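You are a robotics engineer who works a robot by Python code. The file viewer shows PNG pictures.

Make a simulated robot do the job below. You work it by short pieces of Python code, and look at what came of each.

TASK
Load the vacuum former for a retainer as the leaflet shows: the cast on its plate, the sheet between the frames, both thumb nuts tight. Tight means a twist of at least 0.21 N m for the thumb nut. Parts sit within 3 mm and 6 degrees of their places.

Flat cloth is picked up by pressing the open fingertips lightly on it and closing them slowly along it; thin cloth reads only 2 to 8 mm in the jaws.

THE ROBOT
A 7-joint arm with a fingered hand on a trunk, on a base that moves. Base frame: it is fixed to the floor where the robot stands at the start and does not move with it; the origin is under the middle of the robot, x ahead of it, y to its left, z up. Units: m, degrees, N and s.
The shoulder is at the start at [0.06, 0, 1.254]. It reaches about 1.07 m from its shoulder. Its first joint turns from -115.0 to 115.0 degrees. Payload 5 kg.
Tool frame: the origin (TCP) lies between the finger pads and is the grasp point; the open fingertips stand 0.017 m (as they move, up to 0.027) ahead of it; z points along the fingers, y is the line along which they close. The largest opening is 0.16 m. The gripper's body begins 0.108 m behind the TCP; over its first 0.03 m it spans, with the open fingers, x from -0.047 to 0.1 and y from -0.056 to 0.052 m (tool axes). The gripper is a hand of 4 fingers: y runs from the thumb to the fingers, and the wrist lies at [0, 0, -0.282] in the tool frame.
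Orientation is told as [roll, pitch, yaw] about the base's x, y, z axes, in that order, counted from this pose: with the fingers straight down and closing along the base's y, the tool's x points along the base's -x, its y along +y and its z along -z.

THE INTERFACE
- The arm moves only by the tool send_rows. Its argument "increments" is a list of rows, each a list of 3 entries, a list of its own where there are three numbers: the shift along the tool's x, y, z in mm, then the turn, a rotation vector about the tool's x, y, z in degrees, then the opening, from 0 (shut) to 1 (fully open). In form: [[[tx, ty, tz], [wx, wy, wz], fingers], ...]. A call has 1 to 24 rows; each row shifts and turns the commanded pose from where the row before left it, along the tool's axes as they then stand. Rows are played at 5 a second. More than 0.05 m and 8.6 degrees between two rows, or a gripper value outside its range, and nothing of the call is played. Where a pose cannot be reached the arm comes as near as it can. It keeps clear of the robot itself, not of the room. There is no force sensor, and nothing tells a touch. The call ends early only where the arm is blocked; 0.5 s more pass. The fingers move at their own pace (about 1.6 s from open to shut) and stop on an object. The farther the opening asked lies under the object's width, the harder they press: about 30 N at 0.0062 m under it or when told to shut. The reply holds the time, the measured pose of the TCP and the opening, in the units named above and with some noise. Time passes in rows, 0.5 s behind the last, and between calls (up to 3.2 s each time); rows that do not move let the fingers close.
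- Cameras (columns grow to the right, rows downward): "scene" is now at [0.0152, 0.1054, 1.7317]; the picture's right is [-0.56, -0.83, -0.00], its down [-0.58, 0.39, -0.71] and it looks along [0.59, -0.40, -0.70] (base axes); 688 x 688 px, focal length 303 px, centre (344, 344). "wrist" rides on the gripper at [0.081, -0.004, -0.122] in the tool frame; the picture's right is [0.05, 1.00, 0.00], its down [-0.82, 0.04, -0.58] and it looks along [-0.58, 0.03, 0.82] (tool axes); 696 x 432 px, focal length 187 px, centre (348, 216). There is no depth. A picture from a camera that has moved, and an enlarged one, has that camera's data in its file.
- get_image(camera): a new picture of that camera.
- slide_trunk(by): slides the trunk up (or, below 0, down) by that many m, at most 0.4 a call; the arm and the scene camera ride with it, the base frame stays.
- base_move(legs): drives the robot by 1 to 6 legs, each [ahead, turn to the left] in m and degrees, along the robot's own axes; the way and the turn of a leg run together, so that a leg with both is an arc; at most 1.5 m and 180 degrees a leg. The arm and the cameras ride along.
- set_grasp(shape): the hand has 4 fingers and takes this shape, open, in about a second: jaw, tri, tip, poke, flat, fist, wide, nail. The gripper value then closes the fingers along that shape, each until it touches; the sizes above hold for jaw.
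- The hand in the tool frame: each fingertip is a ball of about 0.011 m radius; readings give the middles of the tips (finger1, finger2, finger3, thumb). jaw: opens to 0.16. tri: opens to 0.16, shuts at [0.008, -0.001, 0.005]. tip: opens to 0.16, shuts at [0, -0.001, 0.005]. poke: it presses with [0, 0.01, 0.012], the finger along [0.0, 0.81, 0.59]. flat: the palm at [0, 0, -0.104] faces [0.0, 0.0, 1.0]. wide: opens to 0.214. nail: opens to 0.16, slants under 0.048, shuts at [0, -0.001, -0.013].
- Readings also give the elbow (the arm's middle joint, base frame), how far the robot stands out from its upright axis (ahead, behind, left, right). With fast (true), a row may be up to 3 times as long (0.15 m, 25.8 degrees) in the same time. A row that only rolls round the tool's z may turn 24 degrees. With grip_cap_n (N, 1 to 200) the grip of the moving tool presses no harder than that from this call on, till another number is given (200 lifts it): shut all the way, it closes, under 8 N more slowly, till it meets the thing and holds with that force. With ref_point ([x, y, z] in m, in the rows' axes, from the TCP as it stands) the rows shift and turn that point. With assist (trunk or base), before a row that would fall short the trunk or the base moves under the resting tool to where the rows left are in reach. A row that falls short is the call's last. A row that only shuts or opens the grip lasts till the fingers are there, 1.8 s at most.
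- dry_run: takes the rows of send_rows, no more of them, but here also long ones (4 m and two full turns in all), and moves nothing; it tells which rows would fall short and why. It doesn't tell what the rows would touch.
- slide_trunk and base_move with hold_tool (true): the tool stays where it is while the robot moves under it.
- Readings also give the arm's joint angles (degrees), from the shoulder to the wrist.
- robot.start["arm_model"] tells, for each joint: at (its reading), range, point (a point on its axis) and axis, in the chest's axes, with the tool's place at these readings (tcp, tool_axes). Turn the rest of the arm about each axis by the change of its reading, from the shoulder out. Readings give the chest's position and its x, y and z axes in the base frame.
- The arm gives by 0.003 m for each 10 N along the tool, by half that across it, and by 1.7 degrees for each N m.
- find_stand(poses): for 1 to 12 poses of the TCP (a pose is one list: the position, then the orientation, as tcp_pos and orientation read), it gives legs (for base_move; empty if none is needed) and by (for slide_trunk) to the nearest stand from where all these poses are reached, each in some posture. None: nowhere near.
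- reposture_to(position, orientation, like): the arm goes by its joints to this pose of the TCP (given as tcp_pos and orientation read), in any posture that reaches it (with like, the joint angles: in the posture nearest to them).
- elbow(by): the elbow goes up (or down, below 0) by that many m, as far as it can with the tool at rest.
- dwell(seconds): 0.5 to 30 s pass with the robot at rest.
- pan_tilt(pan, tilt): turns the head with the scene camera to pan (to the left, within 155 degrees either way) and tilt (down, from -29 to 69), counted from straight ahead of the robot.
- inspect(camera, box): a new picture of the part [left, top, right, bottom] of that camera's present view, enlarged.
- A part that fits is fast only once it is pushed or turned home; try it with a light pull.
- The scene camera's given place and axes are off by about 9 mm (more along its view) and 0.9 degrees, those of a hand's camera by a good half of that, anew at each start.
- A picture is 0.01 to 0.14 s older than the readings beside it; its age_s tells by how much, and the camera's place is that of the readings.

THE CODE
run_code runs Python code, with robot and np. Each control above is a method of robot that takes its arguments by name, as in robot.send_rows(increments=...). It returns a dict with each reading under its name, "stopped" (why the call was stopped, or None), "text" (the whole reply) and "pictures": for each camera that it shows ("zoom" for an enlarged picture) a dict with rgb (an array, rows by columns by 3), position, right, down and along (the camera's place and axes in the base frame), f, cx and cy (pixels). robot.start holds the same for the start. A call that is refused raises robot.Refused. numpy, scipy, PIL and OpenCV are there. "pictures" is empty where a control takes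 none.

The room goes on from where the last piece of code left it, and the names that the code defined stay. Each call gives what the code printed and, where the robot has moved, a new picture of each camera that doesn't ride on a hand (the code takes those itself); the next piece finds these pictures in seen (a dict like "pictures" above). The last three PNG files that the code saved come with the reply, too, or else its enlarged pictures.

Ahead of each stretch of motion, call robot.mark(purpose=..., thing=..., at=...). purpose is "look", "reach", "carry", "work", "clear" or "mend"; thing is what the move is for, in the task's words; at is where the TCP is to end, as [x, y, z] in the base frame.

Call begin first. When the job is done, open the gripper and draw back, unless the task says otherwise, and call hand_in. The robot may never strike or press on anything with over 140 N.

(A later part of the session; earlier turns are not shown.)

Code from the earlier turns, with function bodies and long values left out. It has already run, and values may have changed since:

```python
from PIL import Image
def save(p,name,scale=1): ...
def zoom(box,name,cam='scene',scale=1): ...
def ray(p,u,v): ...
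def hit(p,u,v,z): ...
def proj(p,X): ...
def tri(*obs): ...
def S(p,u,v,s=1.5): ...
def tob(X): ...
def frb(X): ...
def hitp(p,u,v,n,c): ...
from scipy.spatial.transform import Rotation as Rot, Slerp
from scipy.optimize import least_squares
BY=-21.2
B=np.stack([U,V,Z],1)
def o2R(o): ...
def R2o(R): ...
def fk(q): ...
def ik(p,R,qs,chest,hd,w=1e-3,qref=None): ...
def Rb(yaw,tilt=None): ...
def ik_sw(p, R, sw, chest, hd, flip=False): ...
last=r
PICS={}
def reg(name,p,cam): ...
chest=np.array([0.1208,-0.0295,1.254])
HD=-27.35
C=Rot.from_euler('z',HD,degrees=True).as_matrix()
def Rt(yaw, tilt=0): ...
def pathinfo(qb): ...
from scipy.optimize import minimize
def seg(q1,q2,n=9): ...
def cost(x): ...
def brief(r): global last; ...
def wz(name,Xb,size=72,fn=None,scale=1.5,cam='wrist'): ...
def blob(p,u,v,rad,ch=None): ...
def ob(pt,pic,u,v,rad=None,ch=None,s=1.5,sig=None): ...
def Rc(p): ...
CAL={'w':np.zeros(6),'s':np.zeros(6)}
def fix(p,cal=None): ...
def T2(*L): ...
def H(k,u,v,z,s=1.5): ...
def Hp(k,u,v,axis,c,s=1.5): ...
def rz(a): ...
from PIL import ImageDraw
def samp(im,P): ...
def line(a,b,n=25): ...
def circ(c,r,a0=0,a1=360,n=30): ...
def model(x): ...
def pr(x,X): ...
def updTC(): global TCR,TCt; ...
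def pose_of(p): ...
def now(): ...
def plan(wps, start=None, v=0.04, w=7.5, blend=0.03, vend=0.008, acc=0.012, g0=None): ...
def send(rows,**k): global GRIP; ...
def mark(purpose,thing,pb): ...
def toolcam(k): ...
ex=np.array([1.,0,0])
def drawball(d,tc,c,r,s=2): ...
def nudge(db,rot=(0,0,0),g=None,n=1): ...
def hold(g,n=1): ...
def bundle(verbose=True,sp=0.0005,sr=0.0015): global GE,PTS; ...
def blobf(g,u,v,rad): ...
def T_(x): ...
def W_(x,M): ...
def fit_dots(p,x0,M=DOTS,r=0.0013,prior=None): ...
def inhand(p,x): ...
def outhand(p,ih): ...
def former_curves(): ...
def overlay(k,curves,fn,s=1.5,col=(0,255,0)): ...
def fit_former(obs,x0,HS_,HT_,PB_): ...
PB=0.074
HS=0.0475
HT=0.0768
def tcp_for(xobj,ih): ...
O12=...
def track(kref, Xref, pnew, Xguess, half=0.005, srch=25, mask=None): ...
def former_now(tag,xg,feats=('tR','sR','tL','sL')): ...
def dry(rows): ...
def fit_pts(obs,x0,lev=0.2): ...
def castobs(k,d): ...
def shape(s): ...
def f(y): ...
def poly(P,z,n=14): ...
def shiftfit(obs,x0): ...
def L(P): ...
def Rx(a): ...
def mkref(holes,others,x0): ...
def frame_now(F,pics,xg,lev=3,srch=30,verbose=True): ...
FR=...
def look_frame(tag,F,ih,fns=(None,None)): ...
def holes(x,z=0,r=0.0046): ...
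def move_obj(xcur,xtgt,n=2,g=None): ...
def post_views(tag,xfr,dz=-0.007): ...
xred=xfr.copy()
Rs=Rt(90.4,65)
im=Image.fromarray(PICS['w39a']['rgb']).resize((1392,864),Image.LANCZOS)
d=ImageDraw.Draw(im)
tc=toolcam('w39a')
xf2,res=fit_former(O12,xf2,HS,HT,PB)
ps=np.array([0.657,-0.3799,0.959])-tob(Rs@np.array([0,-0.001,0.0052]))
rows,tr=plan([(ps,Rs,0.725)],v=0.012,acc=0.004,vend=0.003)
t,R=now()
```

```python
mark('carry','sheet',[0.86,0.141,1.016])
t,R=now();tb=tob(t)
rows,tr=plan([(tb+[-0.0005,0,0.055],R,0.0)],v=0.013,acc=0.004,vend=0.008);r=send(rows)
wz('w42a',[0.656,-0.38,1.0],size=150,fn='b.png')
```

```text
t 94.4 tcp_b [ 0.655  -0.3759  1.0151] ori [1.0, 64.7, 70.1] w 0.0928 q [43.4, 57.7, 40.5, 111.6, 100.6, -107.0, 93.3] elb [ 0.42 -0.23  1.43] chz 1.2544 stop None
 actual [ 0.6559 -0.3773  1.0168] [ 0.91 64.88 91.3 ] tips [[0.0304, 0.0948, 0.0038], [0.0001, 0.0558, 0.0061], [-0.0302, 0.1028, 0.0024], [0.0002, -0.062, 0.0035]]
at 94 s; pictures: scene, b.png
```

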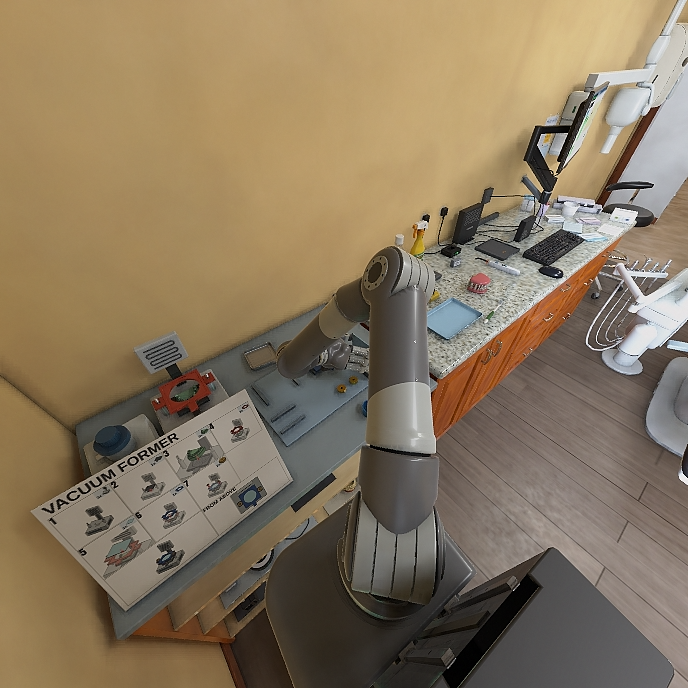

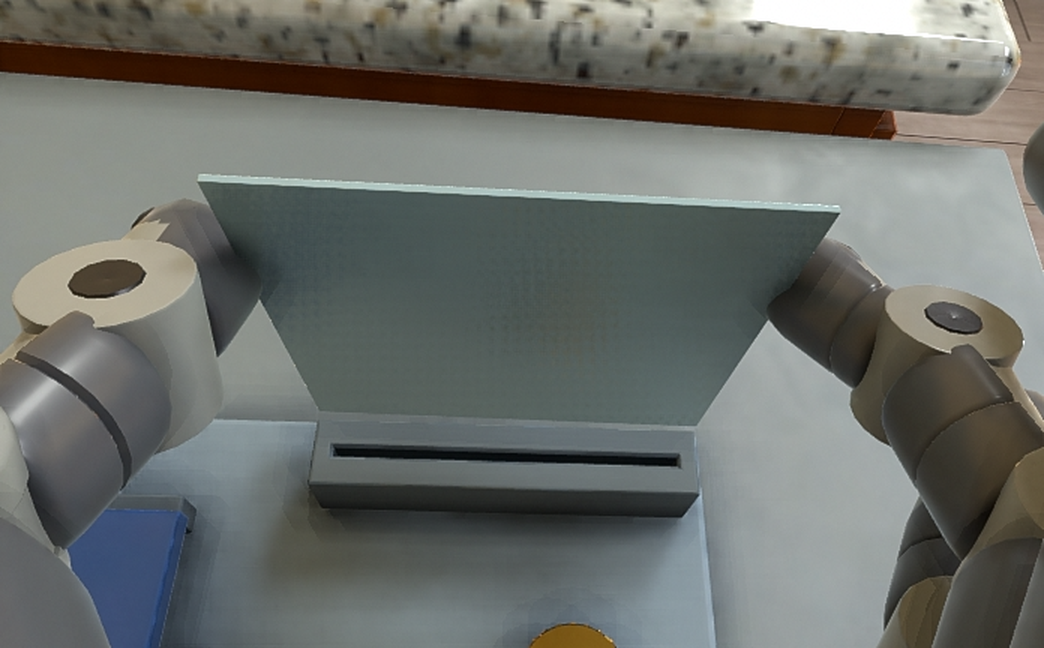

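```python
SH=0.04985
SM=[(-SH,-SH,0),(-SH,SH,0),(SH,-SH,0),(SH,SH,0)]
def fit_free(obs,x0):
    s=least_squares(lambda y:np.concatenate([(proj(fix(PICS[k]),W_(y,M))-np.array([u,v])/1.5) for M,k,u,v in obs]),x0,x_scale=[1e-3]*3+[1]*3);return s.x,s.fun.round(1)
x0=np.r_[0.657,-0.38,0.992,Rot.from_matrix(np.array([[0,-1,0],[0,0,1],[-1,0,0.]])).as_rotvec(degrees=True)]
xs,res=fit_free([(M,'w42a',*q) for M,q in zip(SM,[(198,181),(840,212),(320,410),(698,426)])],x0);ihs=inhand(PICS['w42a'],xs);print(xs,res,ihs)
xred,_=frame_now(FR,['w38a','w38b'],xred-[0,0,0.0016,0,0,0]);
xred=np.r_[xf2[:2]+[0.0002,-0.0003],xf2[2]+0.0554,0,0,xf2[5]+0.05];print(xred)
def sheet_target(tilt,lift,back=0.0):
    R=rz(xred[5])@Rot.from_euler('y',tilt,degrees=True).as_matrix()
    edge=xred[:3]+rz(xred[5])@np.array([SH+back,0,0.0012+lift])
    return np.r_[edge-R@np.array([SH,0,0]),Rot.from_matrix(R).as_rotvec(degrees=True)]
tg,Rg=tcp_for(sheet_target(9,0.012),ihs);print(tg,R2o(Rg)-[0,0,BY],[tg+tob(Rg@np.array(last['fingertips'][i])) for i in range(4)])
t,R=now();sl=Slerp([0,1],Rot.from_matrix(np.array([R,Rg])))
WP=[([0.70,-0.30,1.07],sl(0.3).as_matrix(),0.0),([0.79,-0.16,1.09],sl(0.72).as_matrix(),0.0),([0.83,0.0,1.085],Rg,0.0),([0.842,0.135,1.075],Rg,0.0),(tg+[-0.003,0,0.012],Rg,0.0),(tg,Rg,0.0)]
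rows,tr=plan(WP,v=0.036,blend=0.02,acc=0.012,vend=0.005,w=7.5);dry(rows)
Rr=R.copy();pp=t.copy()
for a in rows:
    pp=pp+Rr@np.array(a[0])/1e3;Rr=Rr@Rot.from_rotvec(a[1],degrees=True).as_matrix()
    print(tob(pp).round(3),'wrist',tob(pp-Rr[:,2]*0.282).round(2),'f1',tob(pp+Rr@[0.03,0.11,0]).round(2),'cam',tob(pp+Rr@[0.1,0,-0.12]).round(2),'far',tob(pp+Rr@(ihs[0]+ihs[1]@[SH,0,0])).round(3))
```

```text
[  0.6569  -0.3827   0.9932 -71.294   71.5236  68.7319] [-0.2 -0.1  0.2  0.1  0.6  0.2 -0.6 -0.1] (array([-0.0191, -0.0011,  0.0149]), array([[-0.8844,  0.003 , -0.4667],
       [ 0.004 ,  1.    , -0.0011],
       [ 0.4666, -0.0029, -0.8844]]))
weak [ 0.    -0.074  0.   ] 0.45367616415023804
weak [0.    0.074 0.   ] 0.5029315948486328
frame [ 0.8827  0.1406  0.9977  0.1078 -0.027  -1.1093] 8 [ 0.3  0.3  0.4  0.1  0.2 -0.4 -0.1 -0.2 -0.4  0.2 -0.3 -0.  -0.  -0.4
 -0.   0.4  0.  -0. ]
[ 0.8826  0.1411  0.9963  0.      0.     -1.1262]
[0.8604 0.1428 1.0252] [ -0.1063 -18.8175  -1.3087] [array([0.835 , 0.2382, 1.0116]), array([0.8635, 0.1985, 1.0193]), array([0.8921, 0.2449, 1.0325]), array([0.8598, 0.0808, 1.0219])]
26 every row is in reach
fingertips at the last pose, as now bent (base frame): [[0.865, -0.079, 1.011], [0.877, -0.126, 1.018], [0.92, -0.093, 1.032], [0.831, -0.235, 1.021]]
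[ 0.659 -0.372  1.021] wrist [ 0.66 -0.12  1.15] f1 [ 0.55 -0.38  1.05] cam [ 0.66 -0.31  1.16] far [ 0.661 -0.378  0.947]
[ 0.665 -0.361  1.028] wrist [ 0.68 -0.12  1.17] f1 [ 0.55 -0.37  1.05] cam [ 0.66 -0.3   1.17] far [ 0.671 -0.364  0.955]
[ 0.675 -0.345  1.039] wrist [ 0.69 -0.11  1.2 ] f1 [ 0.56 -0.34  1.05] cam [ 0.66 -0.3   1.19] far [ 0.685 -0.343  0.966]
[ 0.684 -0.328  1.051] wrist [ 0.71 -0.11  1.22] f1 [ 0.57 -0.32  1.05] cam [ 0.66 -0.29  1.2 ] far [ 0.7   -0.322  0.979]
[ 0.693 -0.312  1.062] wrist [ 0.72 -0.11  1.25] f1 [ 0.58 -0.29  1.06] cam [ 0.67 -0.28  1.21] far [ 0.715 -0.303  0.992]
[ 0.704 -0.294  1.07 ] wrist [ 0.74 -0.11  1.28] f1 [ 0.59 -0.26  1.06] cam [ 0.67 -0.27  1.22] far [ 0.732 -0.282  1.003]
[ 0.717 -0.273  1.074] wrist [ 0.75 -0.1   1.3 ] f1 [ 0.61 -0.23  1.06] cam [ 0.67 -0.26  1.22] far [ 0.751 -0.259  1.01 ]
[ 0.731 -0.252  1.077] wrist [ 0.76 -0.1   1.31] f1 [ 0.63 -0.2   1.06] cam [ 0.68 -0.25  1.22] far [ 0.771 -0.236  1.017]
[ 0.745 -0.231  1.08 ] wrist [ 0.77 -0.1   1.33] f1 [ 0.65 -0.17  1.06] cam [ 0.68 -0.23  1.22] far [ 0.79  -0.214  1.024]
[ 0.758 -0.209  1.083] wrist [ 0.77 -0.1   1.34] f1 [ 0.67 -0.14  1.06] cam [ 0.68 -0.21  1.22] far [ 0.809 -0.193  1.032]
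[ 0.772 -0.188  1.086] wrist [ 0.77 -0.09  1.35] f1 [ 0.69 -0.11  1.06] cam [ 0.69 -0.19  1.22] far [ 0.827 -0.173  1.04 ]
[ 0.785 -0.167  1.089] wrist [ 0.77 -0.09  1.36] f1 [ 0.71 -0.08  1.06] cam [ 0.69 -0.17  1.21] far [ 0.845 -0.153  1.048]
[ 0.796 -0.137  1.089] wrist [ 0.77 -0.08  1.36] f1 [ 0.73 -0.04  1.06] cam [ 0.69 -0.14  1.2 ] far [ 0.859 -0.125  1.053]
[ 0.805 -0.102  1.088] wrist [ 0.76 -0.06  1.36] f1 [ 0.75 -0.    1.07] cam [ 0.69 -0.11  1.2 ] far [ 0.871 -0.093  1.057]
[ 0.813 -0.067  1.087] wrist [ 0.76 -0.04  1.36] f1 [0.77 0.04 1.07] cam [ 0.69 -0.07  1.19] far [ 0.882 -0.062  1.062]
[ 0.822 -0.032  1.086] wrist [ 0.75 -0.02  1.36] f1 [0.79 0.08 1.07] cam [ 0.69 -0.03  1.18] far [ 0.893 -0.031  1.066]
[0.83  0.003 1.085] wrist [0.74 0.01 1.35] f1 [0.8  0.11 1.07] cam [0.7  0.01 1.17] far [0.902 0.001 1.068]
[0.833 0.038 1.082] wrist [0.74 0.04 1.35] f1 [0.81 0.15 1.07] cam [0.7  0.04 1.16] far [0.905 0.036 1.066]
[0.837 0.074 1.08 ] wrist [0.75 0.08 1.35] f1 [0.81 0.18 1.07] cam [0.7  0.08 1.16] far [0.909 0.071 1.064]
[0.84  0.107 1.077] wrist [0.75 0.11 1.34] f1 [0.81 0.22 1.07] cam [0.71 0.11 1.16] far [0.912 0.104 1.061]
[0.843 0.13  1.071] wrist [0.75 0.13 1.34] f1 [0.82 0.24 1.06] cam [0.71 0.13 1.15] far [0.915 0.127 1.055]
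[0.849 0.139 1.057] wrist [0.76 0.14 1.32] f1 [0.82 0.25 1.05] cam [0.72 0.14 1.14] far [0.921 0.136 1.041]
[0.854 0.141 1.043] wrist [0.76 0.14 1.31] f1 [0.83 0.25 1.03] cam [0.72 0.14 1.12] far [0.927 0.138 1.028]
[0.858 0.142 1.035] wrist [0.77 0.15 1.3 ] f1 [0.83 0.25 1.02] cam [0.72 0.15 1.12] far [0.93  0.14  1.019]
[0.859 0.143 1.03 ] wrist [0.77 0.15 1.3 ] f1 [0.83 0.25 1.02] cam [0.73 0.15 1.11] far [0.931 0.14  1.014]
[0.86  0.143 1.025] wrist [0.77 0.15 1.29] f1 [0.83 0.25 1.02] cam [0.73 0.15 1.11] far [0.932 0.14  1.009]
at 94 s; pictures: scene
```

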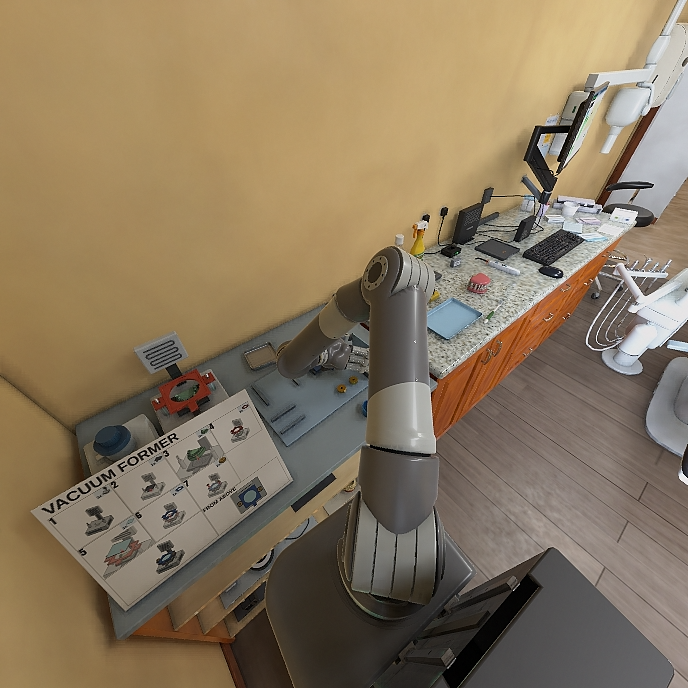

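```python
rows,tr=plan(WP,v=0.04,blend=0.02,acc=0.016,vend=0.006,w=8);print(len(rows));r=send(rows)
p=wz('w43a',[0.88,0.141,1.005],size=190);xs=outhand(p,ihs);print(xs)
REC=np.array([(-.0513,-.0513),(-.0513,.0513),(.0513,.0513),(.0513,-.0513)]);SQ=np.array([(-SH,-SH),(-SH,SH),(SH,SH),(SH,-SH)])
overlay('w43a',[W_(xs,poly(SQ,0,6)),W_(xred,poly(REC,0.0013,6))],'a.png')
wz('s43',[0.875,0.14,1.02],size=100,fn='b.png',cam='scene')
```

```text
24
t 99.6 tcp_b [0.8605 0.1451 1.0232] ori [-0.1, -18.8, -22.6] w 0.0329 q [15.7, 54.0, 53.0, 90.7, 128.9, -56.9, 162.2] elb [ 0.5  -0.08  1.46] chz 1.2542 stop None
 actual [0.8602 0.1456 1.0246] [ -0.14 -18.81  -1.38] tips [[0.03, 0.123, -0.0137], [-0.0006, 0.0202, 0.0056], [-0.0299, 0.1239, -0.0135], [0.0003, -0.0362, 0.0039]]
[ 0.8832  0.1439  1.0165  0.0691  9.001  -1.1912]
at 101 s; pictures: scene, a.png, b.png
```

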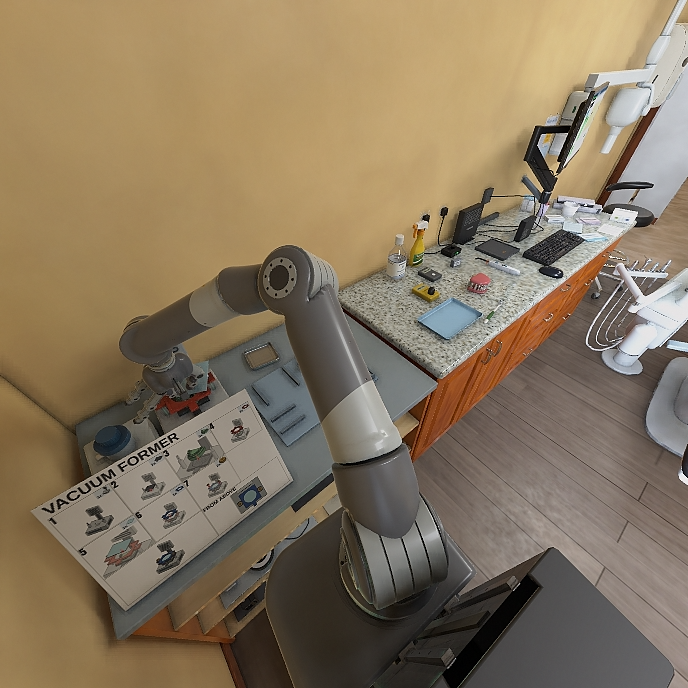

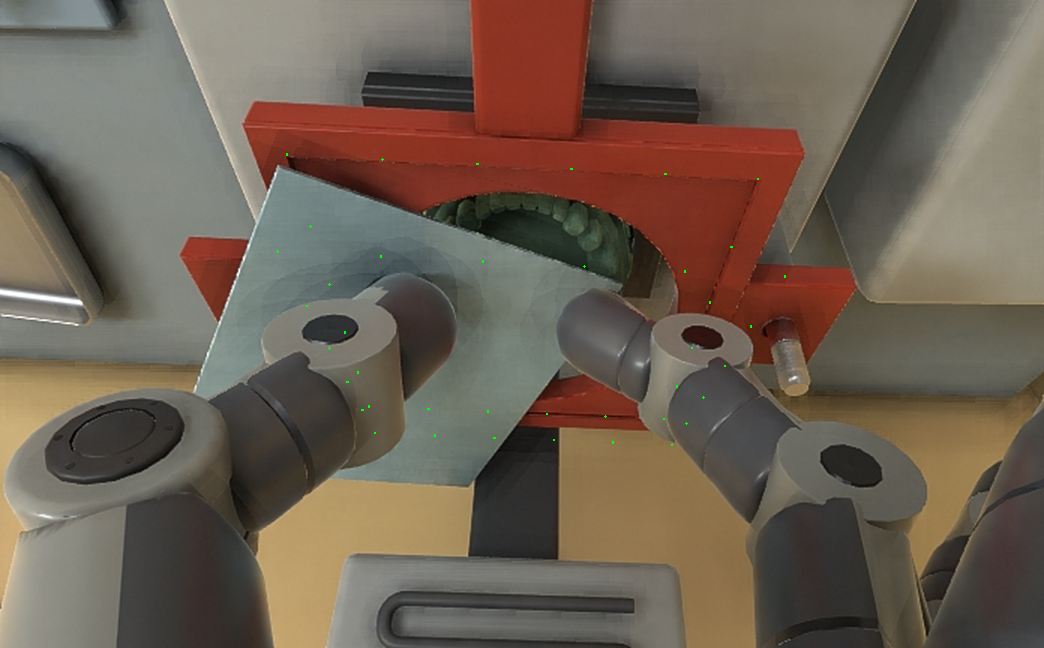

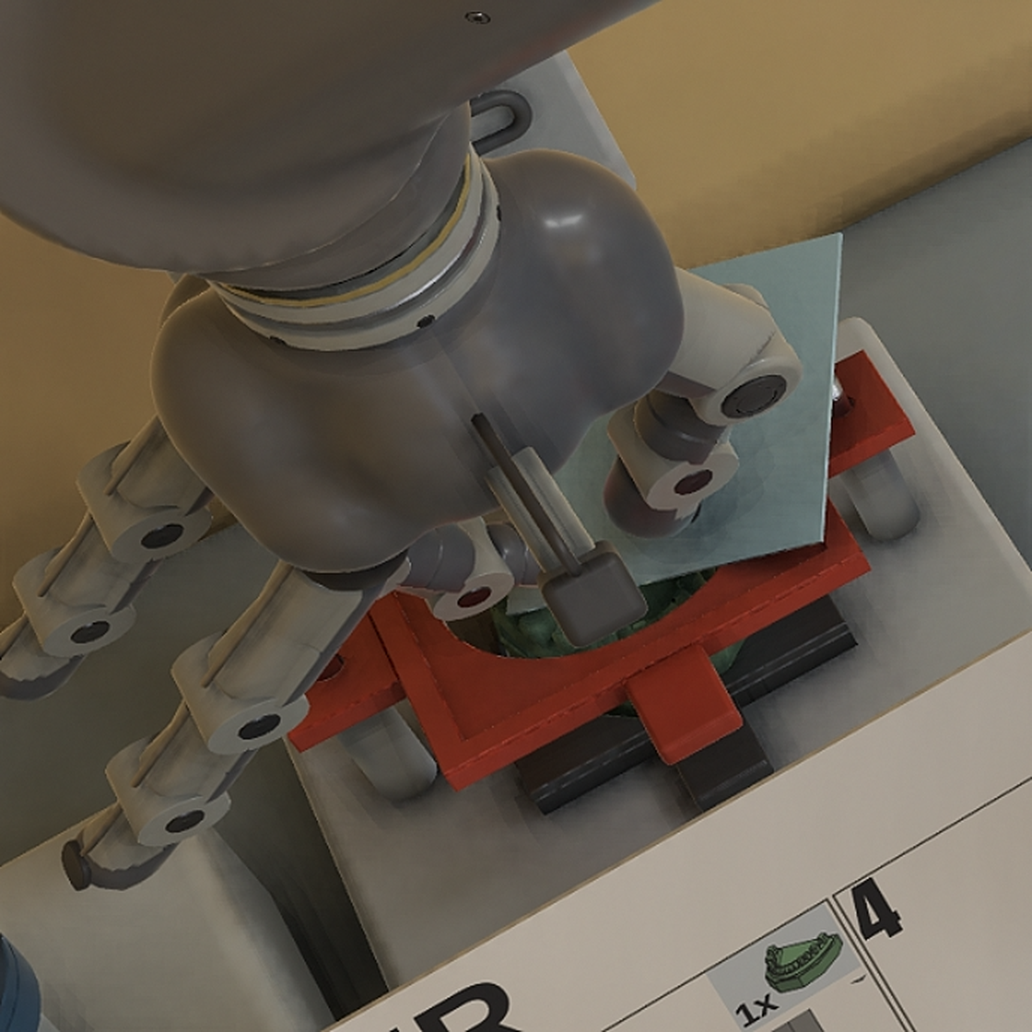

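```python
r=robot.dry_run(increments=hold(0.0,1));print(r['text'])
save(reg('w44',robot.get_image(camera='wrist')['pictures']['wrist'],'w'),'c.png',1.5)
wz('w44a',[0.88,0.11,1.005],size=190,fn='a.png')
wz('s44',[0.875,0.10,1.02],size=80,fn='b.png',cam='scene')
print(tob(now()[0]))
```

```text
every row is in reach
fingertips at the last pose, as now bent (base frame): [[0.87, -0.051, 1.027], [0.858, -0.171, 1.018], [0.923, -0.071, 1.047], [0.846, -0.199, 1.021]]
[0.8604 0.1456 1.0245]
at 101 s; pictures: scene, c.png, a.png, b.png
```

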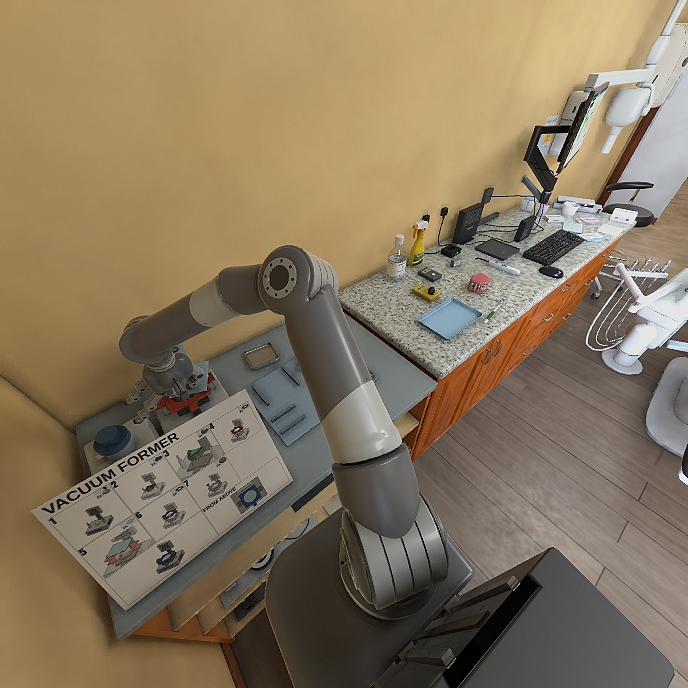

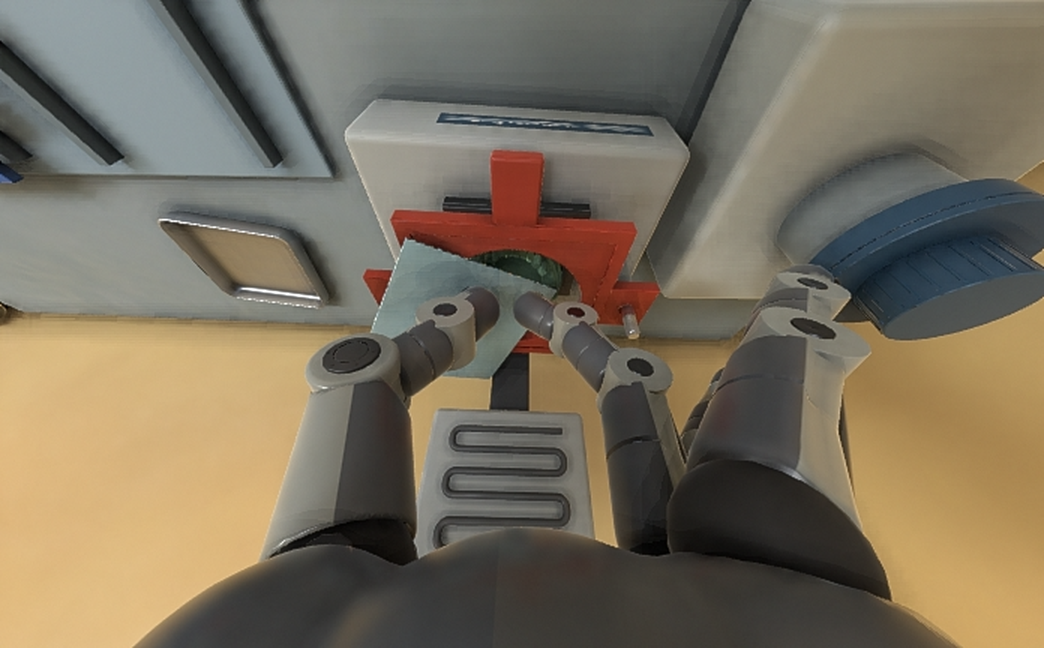

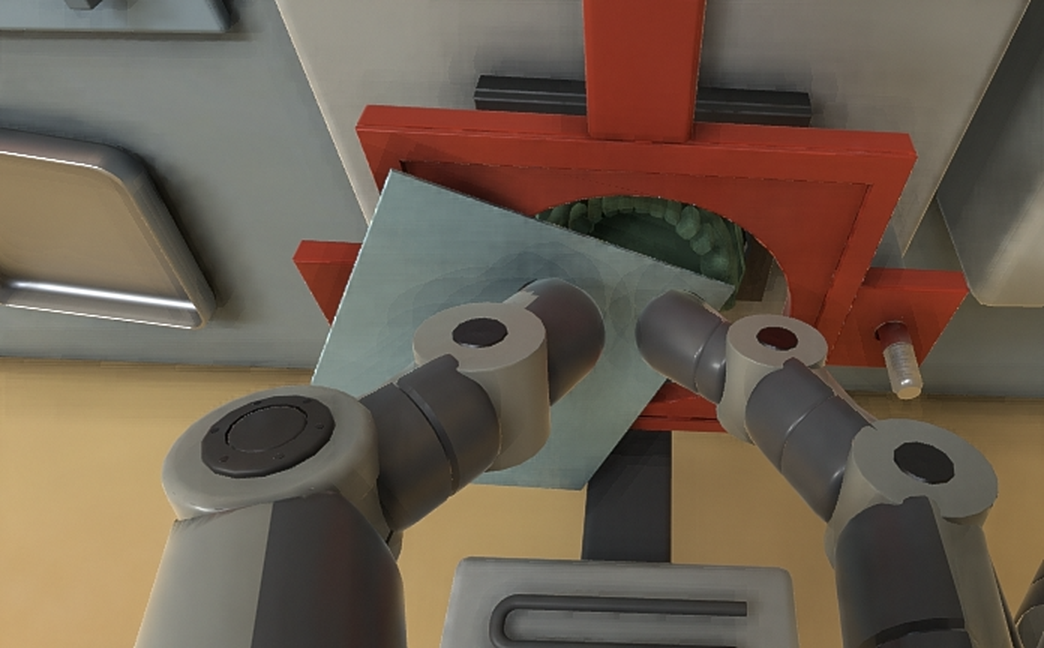

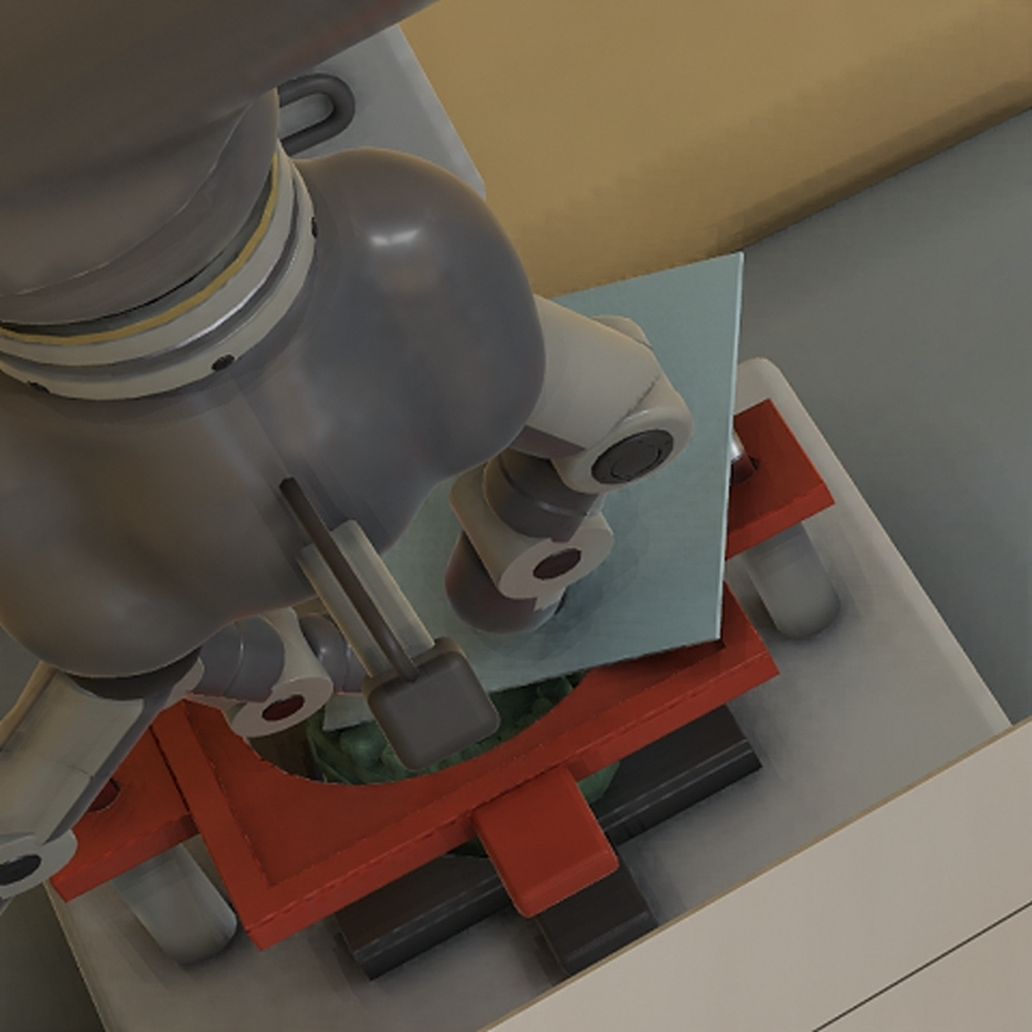

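```python
ob44=[(SM[0],'w44a',391,170),(SM[1],'w44a',735,288),(SM[3],'w44a',584,488),(SM[0],'s44',720,638),(SM[2],'s44',741,254),(SM[1],'s44',324,726)]
xs,res=fit_free(ob44,[0.89,0.11,1.015,-10,-15,-20]);print(xs,res)
def rel(X): return (np.array(X)-xred[:3])@rz(xred[5])
Cn=rel(tob(W_(xs,np.array(SM))));print('corners rel. frame (NR,NL,FR,FL)\n',Cn.round(4),'centre',rel(xs[:3]))
n=T_(xs)[0][:,2]@rz(xred[5]);c=rel(xs[:3]);print('normal',n,'tilt',np.degrees(np.arccos(n[2])))
def zs(a,b): return c[2]-(n[0]*(a-c[0])+n[1]*(b-c[1]))/n[2]
print('height over post top',zs(0,-PB)-(HT-0.0554))
for X in frb_list if False else []:pass
for X in [[0.858,-0.171,1.018],[0.846,-0.199,1.021]]: q=rel(tob(np.array(X)));print('tip',q,'above sheet',(q-c)@n)
import matplotlib
```

```text
[  0.8995   0.106    1.0052 -16.433  -13.1524 -31.9652] [ 0.4  0.1 -1.6  0.1 -1.3  0.3  0.6 -0.6  0.2 -0.4 -1.7  2.1]
corners rel. frame (NR,NL,FR,FL)
 [[-0.0506 -0.0523  0.0047]
 [ 0.0026  0.0295 -0.0157]
 [ 0.0326 -0.0991  0.0336]
 [ 0.0857 -0.0173  0.0132]] centre [ 0.0176 -0.0348  0.0089]
normal [-0.1422  0.3249  0.935 ] tilt 20.772682235523394
height over post top -0.0015134021103741027
tip [-0.021   0.0093  0.0217] above sheet 0.031794969392333686
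tip [-0.0215 -0.0211  0.0247] above sheet 0.02476939523987433
Traceback (most recent call last):
  File "code88", line 10, in <module>
    import matplotlib
ModuleNotFoundError: No module named 'matplotlib'
at 101 s; pictures: none, as the robot has not moved
```

```python
print('thumb DIP,PIP',[hitp(toolcam('w44a'),u/1.5,v/1.5,ex,x)[1:].round(4) for u,v,x in[(479,332,.0145),(266,434,.0165)]],'finger',[hitp(toolcam('w44a'),u/1.5,v/1.5,ex,x)[1:].round(4) for u,v,x in[(777,338,.012),(923,461,.0135)]])
print('thumb DIP,PIP @-0.036',[hitp(toolcam('w43a'),u/1.5,v/1.5,ex,x)[1:].round(4) for u,v,x in[(330,329,.0145),(112,438,.0165)]])
print('deck',rel(H('w38a',125,62,0.939)),rel(H('w38a',858,110,0.939)))
Rsh=T_(xs)[0];nb=Rsh[:,2]
def Rpinch(az,nb):
    d=np.array([np.cos(np.radians(az)),np.sin(np.radians(az)),0]);d[2]=-(d@nb)/nb[2];d/=np.linalg.norm(d)
    return B@np.stack([np.cross(nb,d),nb,d],1)
pin=tob(W_(xs,(SH-0.009,-SH+0.009,-0.0006)));print(pin,rel(pin))
for az in(45,60,75):
  for nm,pp,nn in(('pick',pin,nb),('put',xred[:3]+[0.037,-0.073,0.002],np.array([0,0,1.]))):
    for sw in(0,30,60,90):
      out=[ik_sw(frb(pp),Rpinch(az,nn),sw,chest,HD,fl) for fl in(True,False)]
      print(az,nm,sw,out[0][0].round(0),out[1][0][4:].round(0),round(out[0][1],3),tob(out[0][2][3]).round(2),tob(out[0][2][5]).round(2))
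```

```text
thumb DIP,PIP [array([-0.0329, -0.0181]), array([-0.0562, -0.0513])] finger [array([ 0.0261, -0.0113]), array([ 0.0434, -0.048 ])]
thumb DIP,PIP @-0.036 [array([-0.0396, -0.0189]), array([-0.0611, -0.0532])]
deck [ 0.0916 -0.0974 -0.0573] [-0.072  -0.0977 -0.0573]
[0.9108 0.0528 1.0248] [ 0.03   -0.0877  0.0286]
45 pick 0 [ 10.  61.   0.  95. -42. -84.  27.] [ 89.  84. 159.] 0.0 [ 0.53 -0.09  1.41] [ 0.71 -0.14  1.07]
45 pick 30 [ 34.  67.  31.  95. -68. -58.  12.] [ 81.  58. 161.] 0.0 [ 0.48 -0.21  1.38] [ 0.71 -0.14  1.07]
45 pick 60 [ 51.  82.  56.  95. -99. -33.   8.] [ 64.  33. 172.] 0.0 [ 0.42 -0.3   1.28] [ 0.71 -0.14  1.07]
45 pick 90 [  60.  102.   76.   95. -172.  -15.   54.] [   1.   15. -134.] 0.0 [ 0.37 -0.32  1.16] [ 0.71 -0.14  1.07]
45 put 0 [  9.  70.   0.  89. -33. -95.  47.] [ 90.  95. 170.] 0.0 [ 0.55 -0.09  1.35] [ 0.72 -0.13  1.  ]
45 put 30 [ 30.  75.  28.  89. -61. -70.  31.] [ 80.  70. 172.] 0.0 [ 0.5  -0.2   1.32] [ 0.72 -0.13  1.  ]
45 put 60 [ 46.  89.  52.  89. -91. -45.  24.] [  65.   45. -180.] 0.0 [ 0.44 -0.28  1.24] [ 0.72 -0.13  1.  ]
45 put 90 [  56.  107.   72.   89. -139.  -25.   42.] [  29.   25. -151.] 0.0 [ 0.39 -0.3   1.13] [ 0.72 -0.13  1.  ]
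60 pick 0 [ 12.  64.   0.  81. -63. -86.  45.] [ 67.  86. 174.] 0.0 [ 0.53 -0.1   1.39] [ 0.77 -0.18  1.09]
60 pick 30 [ 33.  69.  31.  81. -96. -63.  40.] [  50.   63. -174.] 0.0 [ 0.49 -0.21  1.36] [ 0.77 -0.18  1.09]
60 pick 60 [  47.   83.   57.   81. -136.  -45.   52.] [  20.   45. -151.] 0.0 [ 0.44 -0.28  1.28] [ 0.77 -0.18  1.09]
60 pick 90 [ 54. 101.  80.  81. 175. -42.  83.] [ -27.   42. -119.] 0.0 [ 0.4  -0.3   1.17] [ 0.77 -0.18  1.09]
60 put 0 [  11.   76.    0.   73.  -48. -100.   62.] [  70.  100. -180.] 0.0 [ 0.55 -0.1   1.31] [ 0.78 -0.18  1.  ]
60 put 30 [ 29.  80.  28.  73. -82. -78.  53.] [  54.   78. -171.] 0.0 [ 0.51 -0.2   1.29] [ 0.78 -0.18  1.  ]
60 put 60 [  42.   92.   53.   73. -118.  -59.   57.] [  31.   59. -154.] 0.0 [ 0.46 -0.26  1.22] [ 0.78 -0.18  1.  ]
60 put 90 [  50.  108.   76.   73. -160.  -49.   76.] [  -6.   49. -130.] 0.0 [ 0.42 -0.27  1.13] [ 0.78 -0.18  1.  ]
75 pick 0 [ 12.  71.   0.  62. -75. -97.  65.] [  46.   97. -174.] 0.0 [ 0.54 -0.11  1.34] [ 0.84 -0.21  1.11]
75 pick 30 [  28.   75.   30.   62. -110.  -80.   66.] [  25.   80. -160.] 0.0 [ 0.51 -0.19  1.32] [ 0.84 -0.21  1.11]
75 pick 60 [  39.   86.   58.   62. -146.  -70.   77.] [  -4.   70. -142.] 0.0 [ 0.48 -0.24  1.26] [ 0.84 -0.21  1.11]
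75 pick 90 [ 44. 100.  84.  62. 180. -71.  95.] [ -39.   71. -125.] 0.0 [ 0.46 -0.26  1.18] [ 0.84 -0.21  1.11]
75 put 0 [  12.   86.    0.   49.  -55. -112.   82.] [  51.  112. -171.] 0.0 [ 0.55 -0.11  1.24] [ 0.85 -0.2   1.  ]
75 put 30 [ 24.  89.  28.  49. -91. -96.  78.] [  31.   96. -160.] 0.0 [ 0.53 -0.17  1.23] [ 0.85 -0.2   1.  ]
75 put 60 [  33.   97.   55.   49. -125.  -85.   82.] [   6.   85. -147.] 0.0 [ 0.5  -0.21  1.19] [ 0.85 -0.2   1.  ]
75 put 90 [  38.  108.   81.   49. -158.  -81.   93.] [ -24.   81. -133.] 0.0 [ 0.47 -0.22  1.13] [ 0.85 -0.2   1.  ]
at 101 s; pictures: none, as the robot has not moved
```

```python
chest=np.array([0.1208,-0.0295,1.254])
def digit(tip,thumb):
    sg=-1 if thumb else 1;a=abs(tip)
    if thumb: D=(np.interp(a,[.013,.025,.036,.063,.073,.092],[.026,.033,.040,.063,.072,.084]),-.019);P=(np.interp(a,[.013,.025,.036,.052,.07,.092],[.051,.056,.061,.069,.0725,.067]),np.interp(a,[.013,.036,.063],[-.049,-.053,-.063]))
    else: D=(np.interp(a,[.011,.019,.033,.072,.09],[.025,.031,.046,.073,.081]),-.016);P=(np.interp(a,[.011,.019,.033,.072,.09],[.042,.046,.056,.068,.066]),np.interp(a,[.011,.033,.07],[-.049,-.057,-.063]))
    pts=np.array([(a,.005),D,P,(.035,-.105)]);return [(sg*y,z) for i in range(3) for y,z in np.linspace(pts[i],pts[i+1],4)[:-1]]
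def hand_spheres(w=0.02,outer='tip'):
    S_=[(0,y,z,.014) for y,z in digit(w/2+.012,True)]+[(0,y,z,.012) for y,z in digit(w/2+.010,False)]
    for x in(.03,-.03):
        if outer=='tip': S_+=[(x,y,z,.012) for y,z in np.r_[np.linspace((.124,-.014),(.035,-.105),8),np.linspace((.098,.004),(.068,-.06),4)]]
        else: S_+=[(x,y,z,.012) for y,z in digit(outer/2+.010,False)]
    S_+=[(x,y,z,.028) for x in(-.02,.02) for y in(-.026,.024) for z in(-.13,-.155)]+[(-.058,0,z,.017) for z in(-.145,-.165)]+[(.085,-.004,-.125,.019),(.06,0,-.14,.012)]+[(0,0,z,.045) for z in(-.2,-.24)]+[(0,0,-.282,.06)]
    return np.array(S_)
BOX={'heater':((0.955,0.083,1.041),(0.99,0.2,1.148)),'column':((0.964,0.124,0.94),(0.99,0.157,1.05)),'deck':((0.81,0.042,0.88),(0.98,0.242,0.941)),'frames':((0.79,0.05,0.985),(0.945,0.232,1.02)),'sheet':((0.83,0.04,1.0),(0.97,0.17,1.032)),'wall':((1.065,-2,0),(2,2,3)),'bench':((0.44,-0.55,0),(1.1,0.45,0.912)),'bluedev':((0.8,0.27,0.88),(1.02,0.43,1.05))}
def clear(t,R,S_,skip=(),P=None):
    X=tob(t+S_[:,:3]@R.T);rad=S_[:,3]
    if P is not None: X=np.r_[X,tob(np.linspace(P[3],P[5],6))];rad=np.r_[rad,[.06]*6]
    out={}
    for n,(lo,hi) in BOX.items():
        if n not in skip: out[n]=(np.linalg.norm(np.maximum(np.maximum(lo-X,X-hi),0),axis=1)-rad).min()
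    a=np.array([0.492,0.886]);b=np.array([0.640,1.150]);c=np.array([0.686,0.886]);Q=X[:,[0,2]]
    def sd(p,q): s_=np.clip((Q-p)@(q-p)/((q-p)@(q-p)),0,1);return np.linalg.norm(Q-p-np.outer(s_,q-p),axis=1)
    cr=lambda p,q:(q[0]-p[0])*(Q[:,1]-p[1])-(q[1]-p[1])*(Q[:,0]-p[0])
    d2=np.where((cr(a,b)<0)&(cr(b,c)<0),0,np.minimum(sd(a,b),sd(b,c)));out['leaflet']=(np.hypot(d2,np.maximum(0.026-X[:,1],0))-rad).min()
    return out
def rowposes(rows,start=None):
    pp,Rr=start or now();out=[]
    for a in rows: pp=pp+Rr@np.array(a[0])/1e3;Rr=Rr@Rot.from_rotvec(a[1],degrees=True).as_matrix();out.append((pp,Rr,a[2]))
    return out
def rowclear(rows,skip=(),outer='tip',start=None):
    L_=[clear(p_,R_,hand_spheres(max(g*0.16,0.0),outer),skip) for p_,R_,g in rowposes(rows,start)];return {k:round(min(l[k] for l in L_),3) for k in L_[0]}
pin=tob(W_(xs,(SH-0.0075,-SH+0.0075,-0.0006)))
Rp=Rpinch(62,nb)@Rx(-4);tp=pin-tob(Rp@np.array([0,-0.001,0.005]));print(tp,tob(Rp[:,2]))
preB=tp-tob(Rp[:,2])*0.075+[0,0,0.015]
qB=ik_sw(frb(preB),Rp,15,chest,HD,True)[0];print('qB',qB.round(0))
t,R=now();pA=np.array([0.825,0.02,1.12]);qA=ik(frb(pA),R,np.array(last['joint angles']),chest,HD)[0];print('qA',qA.round(0))
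HS_=hand_spheres(0.016)
def jpath(q1,q2,n=9):
    out=[]
    for s_ in np.linspace(0,1,n):
        t_,R_,P=fk(q1+(q2-q1)*s_);out.append((C@t_+chest,C@R_,P@C.T+chest))
    return out
def cost(qm,det=False):
    c=0.0015*(np.linalg.norm(qm-qA)+np.linalg.norm(qB-qm));info=[]
    for q1,q2 in((qA,qm),(qm,qB)):
        J=jpath(q1,q2);T=np.array([j[0] for j in J]);d=(T[-1]-T[0]);d/=np.linalg.norm(d);dev=np.linalg.norm((T-T[0])-np.outer((T-T[0])@d,d),axis=1).max()
        cl=[min(clear(j[0],j[1],HS_,P=j[2]).values()) for j in J];sink=min(T[0,2],T[-1,2])-T[:,2].min()
        c+=np.linalg.norm(np.diff(T,axis=0),axis=1).sum()+sum(30*max(0,0.05-x)**1.5 for x in cl)+10*max(0,dev-0.15)+10*max(0,sink-0.03);info.append((dev,sink,np.round(cl,3),tob(T).round(2)))
    return info if det else c+0.05*max(0,qm[5]+12)
s_=minimize(cost,np.array([30,45,35,115,30,-15,95.]),method='Nelder-Mead',options=dict(maxfev=700,initial_simplex=np.r_[[[30,45,35,115,30,-15,95.]],np.array([30,45,35,115,30,-15,95.])+np.diag([12,10,15,10,25,-8,25])]))
qM=s_.x;print(qM.round(0),s_.fun)
for i in cost(qM,True):print(*i,sep='\n')
```

```text
[0.9089 0.0467 1.0274] [ 0.4458  0.8791 -0.1687]
qB [ 31.  65.  16.  80. -82. -86.  49.]
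qA [ 38.  44.  65.  99. 139. -60. 149.]
[ 46.  36.  51. 122.  14. -39.  86.] 0.9870248998952219
0.04546957349215007
0.0
[0.068 0.044 0.048 0.05  0.087 0.118 0.109 0.102 0.09 ]
[[ 0.83  0.02  1.12]
 [ 0.85 -0.03  1.12]
 [ 0.87 -0.07  1.13]
 [ 0.89 -0.09  1.15]
 [ 0.9  -0.11  1.17]
 [ 0.91 -0.11  1.18]
 [ 0.91 -0.1   1.19]
 [ 0.9  -0.08  1.19]
 [ 0.89 -0.06  1.18]]
0.08249313653087849
0.0
[0.09  0.104 0.084 0.062 0.05  0.054 0.074 0.077 0.046]
[[ 0.89 -0.06  1.18]
 [ 0.92 -0.08  1.2 ]
 [ 0.95 -0.09  1.22]
 [ 0.97 -0.09  1.23]
 [ 0.97 -0.08  1.22]
 [ 0.97 -0.06  1.2 ]
 [ 0.95 -0.04  1.17]
 [ 0.92 -0.03  1.12]
 [ 0.88 -0.02  1.06]]
at 101 s; pictures: none, as the robot has not moved
```

```python
import inspect as _i
print(BOX)
print(xs, nb, tp, Rp)
print(SH, SM.shape if hasattr(SM,'shape') else SM, SQ if len(str(SQ))<400 else type(SQ))
r=robot.get_image(camera='wrist')
print(r['text'])
```

```text
{'heater': ((0.955, 0.083, 1.041), (0.99, 0.2, 1.148)), 'column': ((0.964, 0.124, 0.94), (0.99, 0.157, 1.05)), 'deck': ((0.81, 0.042, 0.88), (0.98, 0.242, 0.941)), 'frames': ((0.79, 0.05, 0.985), (0.945, 0.232, 1.02)), 'sheet': ((0.83, 0.04, 1.0), (0.97, 0.17, 1.032)), 'wall': ((1.065, -2, 0), (2, 2, 3)), 'bench': ((0.44, -0.55, 0), (1.1, 0.45, 0.912)), 'bluedev': ((0.8, 0.27, 0.88), (1.02, 0.43, 1.05))}
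[  0.8995   0.106    1.0052 -16.433  -13.1524 -31.9652] [-0.1358  0.3276  0.935 ] [0.9089 0.0467 1.0274] [[-0.6771 -0.0594  0.7335]
 [ 0.6861  0.3094  0.6584]
 [-0.2661  0.9491 -0.1687]]
0.04985 [(-0.04985, -0.04985, 0), (-0.04985, 0.04985, 0), (0.04985, -0.04985, 0), (0.04985, 0.04985, 0)] [[-0.0498 -0.0498]
 [-0.0498  0.0498]
 [ 0.0498  0.0498]
 [ 0.0498 -0.0498]]
taken
at 101 s; pictures: none, as the robot has not moved
```

```python
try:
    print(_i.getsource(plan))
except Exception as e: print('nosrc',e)
p=r['pictures']['wrist']; save(p,'w_now.png',1.5)
r2=robot.get_image(camera='scene'); save(r2['pictures']['scene'],'s_now.png',1.5)
z=wz('sN',np.array([0.8826,0.1411,1.0]),size=110,fn='sN.png',cam='scene')
print(now())
print(list(r.keys()))
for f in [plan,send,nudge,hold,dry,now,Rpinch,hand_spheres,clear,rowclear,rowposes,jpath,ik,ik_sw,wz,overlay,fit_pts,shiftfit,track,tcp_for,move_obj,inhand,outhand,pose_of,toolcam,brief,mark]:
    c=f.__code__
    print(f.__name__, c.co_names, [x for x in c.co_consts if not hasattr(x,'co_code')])
```

```text
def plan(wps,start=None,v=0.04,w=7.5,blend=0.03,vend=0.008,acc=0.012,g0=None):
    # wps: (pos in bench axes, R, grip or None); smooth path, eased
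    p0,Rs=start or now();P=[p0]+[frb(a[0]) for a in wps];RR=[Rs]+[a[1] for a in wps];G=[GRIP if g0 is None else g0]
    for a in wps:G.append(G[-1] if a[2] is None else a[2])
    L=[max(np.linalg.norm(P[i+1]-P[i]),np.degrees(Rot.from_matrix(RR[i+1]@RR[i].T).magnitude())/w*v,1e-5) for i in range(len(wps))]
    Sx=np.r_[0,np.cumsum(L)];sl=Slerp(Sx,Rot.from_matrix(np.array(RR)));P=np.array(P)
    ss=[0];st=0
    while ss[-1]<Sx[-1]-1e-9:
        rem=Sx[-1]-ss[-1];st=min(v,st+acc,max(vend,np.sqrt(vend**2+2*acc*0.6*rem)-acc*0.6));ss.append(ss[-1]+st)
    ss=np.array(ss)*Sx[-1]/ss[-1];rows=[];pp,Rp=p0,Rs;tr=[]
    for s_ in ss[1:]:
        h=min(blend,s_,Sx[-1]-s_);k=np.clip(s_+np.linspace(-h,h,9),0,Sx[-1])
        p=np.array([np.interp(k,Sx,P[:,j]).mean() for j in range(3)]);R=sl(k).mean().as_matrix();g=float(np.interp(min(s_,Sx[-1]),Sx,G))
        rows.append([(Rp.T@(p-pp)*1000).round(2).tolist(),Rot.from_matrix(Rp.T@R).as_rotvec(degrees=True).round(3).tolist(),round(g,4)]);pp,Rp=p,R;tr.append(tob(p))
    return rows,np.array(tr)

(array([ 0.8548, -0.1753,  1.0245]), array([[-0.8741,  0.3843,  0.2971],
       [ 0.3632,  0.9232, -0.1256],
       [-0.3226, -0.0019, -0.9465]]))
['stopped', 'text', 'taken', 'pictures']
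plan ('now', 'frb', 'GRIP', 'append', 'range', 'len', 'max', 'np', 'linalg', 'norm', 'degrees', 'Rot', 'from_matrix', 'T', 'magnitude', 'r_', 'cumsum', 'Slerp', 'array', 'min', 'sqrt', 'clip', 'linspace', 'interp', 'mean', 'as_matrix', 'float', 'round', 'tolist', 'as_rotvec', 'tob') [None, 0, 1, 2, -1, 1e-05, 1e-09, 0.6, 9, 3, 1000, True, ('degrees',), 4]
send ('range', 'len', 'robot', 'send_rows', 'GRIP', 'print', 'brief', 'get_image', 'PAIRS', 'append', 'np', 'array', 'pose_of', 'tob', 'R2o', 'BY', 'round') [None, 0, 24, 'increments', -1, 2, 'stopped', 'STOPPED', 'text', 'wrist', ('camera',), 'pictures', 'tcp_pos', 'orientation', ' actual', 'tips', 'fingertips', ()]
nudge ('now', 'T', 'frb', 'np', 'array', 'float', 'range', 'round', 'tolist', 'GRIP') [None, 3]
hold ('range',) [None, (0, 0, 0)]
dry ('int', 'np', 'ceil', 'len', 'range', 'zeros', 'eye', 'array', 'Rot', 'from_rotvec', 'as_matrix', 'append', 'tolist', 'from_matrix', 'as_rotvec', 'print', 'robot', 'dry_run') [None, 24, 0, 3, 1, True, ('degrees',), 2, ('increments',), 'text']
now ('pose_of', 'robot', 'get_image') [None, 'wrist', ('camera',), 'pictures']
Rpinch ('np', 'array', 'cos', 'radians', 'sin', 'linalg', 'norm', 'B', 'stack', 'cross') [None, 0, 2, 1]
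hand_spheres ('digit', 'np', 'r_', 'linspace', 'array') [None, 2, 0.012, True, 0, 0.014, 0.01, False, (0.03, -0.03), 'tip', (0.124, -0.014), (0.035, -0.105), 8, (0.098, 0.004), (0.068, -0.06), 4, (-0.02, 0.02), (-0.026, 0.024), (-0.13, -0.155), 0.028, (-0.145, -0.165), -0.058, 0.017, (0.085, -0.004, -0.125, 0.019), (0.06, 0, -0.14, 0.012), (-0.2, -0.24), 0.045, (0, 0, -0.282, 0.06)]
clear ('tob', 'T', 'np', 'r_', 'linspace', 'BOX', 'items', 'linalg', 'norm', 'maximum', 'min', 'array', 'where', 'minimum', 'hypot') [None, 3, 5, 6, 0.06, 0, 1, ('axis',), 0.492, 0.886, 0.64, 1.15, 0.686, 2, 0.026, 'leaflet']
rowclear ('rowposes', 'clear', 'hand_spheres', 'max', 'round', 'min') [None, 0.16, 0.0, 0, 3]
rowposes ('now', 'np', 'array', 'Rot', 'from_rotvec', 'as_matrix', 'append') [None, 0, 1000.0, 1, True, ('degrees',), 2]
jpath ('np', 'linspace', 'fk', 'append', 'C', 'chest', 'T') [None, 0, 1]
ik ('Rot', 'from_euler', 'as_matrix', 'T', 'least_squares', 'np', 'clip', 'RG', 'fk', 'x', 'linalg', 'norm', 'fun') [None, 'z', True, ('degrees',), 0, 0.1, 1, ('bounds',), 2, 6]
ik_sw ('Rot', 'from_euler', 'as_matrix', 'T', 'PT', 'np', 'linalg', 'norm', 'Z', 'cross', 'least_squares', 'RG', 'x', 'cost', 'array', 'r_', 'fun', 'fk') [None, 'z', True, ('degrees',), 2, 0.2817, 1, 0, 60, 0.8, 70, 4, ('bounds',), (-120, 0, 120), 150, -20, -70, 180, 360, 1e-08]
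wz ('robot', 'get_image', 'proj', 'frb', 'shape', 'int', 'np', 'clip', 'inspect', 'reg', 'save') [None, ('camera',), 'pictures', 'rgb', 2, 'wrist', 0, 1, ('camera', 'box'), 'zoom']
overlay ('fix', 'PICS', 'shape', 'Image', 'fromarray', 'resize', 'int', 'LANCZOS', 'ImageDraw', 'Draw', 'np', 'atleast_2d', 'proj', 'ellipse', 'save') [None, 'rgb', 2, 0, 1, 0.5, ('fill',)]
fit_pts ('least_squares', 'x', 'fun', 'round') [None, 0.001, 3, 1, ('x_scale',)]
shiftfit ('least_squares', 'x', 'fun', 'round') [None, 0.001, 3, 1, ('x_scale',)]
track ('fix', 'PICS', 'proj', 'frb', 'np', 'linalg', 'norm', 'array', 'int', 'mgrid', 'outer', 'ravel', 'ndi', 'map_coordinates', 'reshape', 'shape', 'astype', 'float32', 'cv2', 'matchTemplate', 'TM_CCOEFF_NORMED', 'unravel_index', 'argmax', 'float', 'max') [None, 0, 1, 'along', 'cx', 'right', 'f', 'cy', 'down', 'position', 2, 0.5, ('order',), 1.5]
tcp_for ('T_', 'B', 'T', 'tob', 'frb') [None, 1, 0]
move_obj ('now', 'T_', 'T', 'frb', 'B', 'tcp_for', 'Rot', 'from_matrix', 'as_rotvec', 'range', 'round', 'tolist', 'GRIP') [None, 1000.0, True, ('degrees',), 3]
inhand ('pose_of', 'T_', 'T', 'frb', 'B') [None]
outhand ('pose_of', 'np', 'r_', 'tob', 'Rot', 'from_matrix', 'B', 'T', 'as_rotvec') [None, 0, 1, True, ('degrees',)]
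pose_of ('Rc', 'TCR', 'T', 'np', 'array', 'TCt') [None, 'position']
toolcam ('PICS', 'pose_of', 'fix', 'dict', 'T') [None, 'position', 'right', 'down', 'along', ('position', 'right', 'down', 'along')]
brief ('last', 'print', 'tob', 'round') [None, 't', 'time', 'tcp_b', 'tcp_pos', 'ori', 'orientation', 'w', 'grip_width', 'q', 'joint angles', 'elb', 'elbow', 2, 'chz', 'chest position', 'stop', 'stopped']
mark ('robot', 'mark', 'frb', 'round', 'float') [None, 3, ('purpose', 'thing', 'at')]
at 101 s; pictures: w_now.png, s_now.png, sN.png
```

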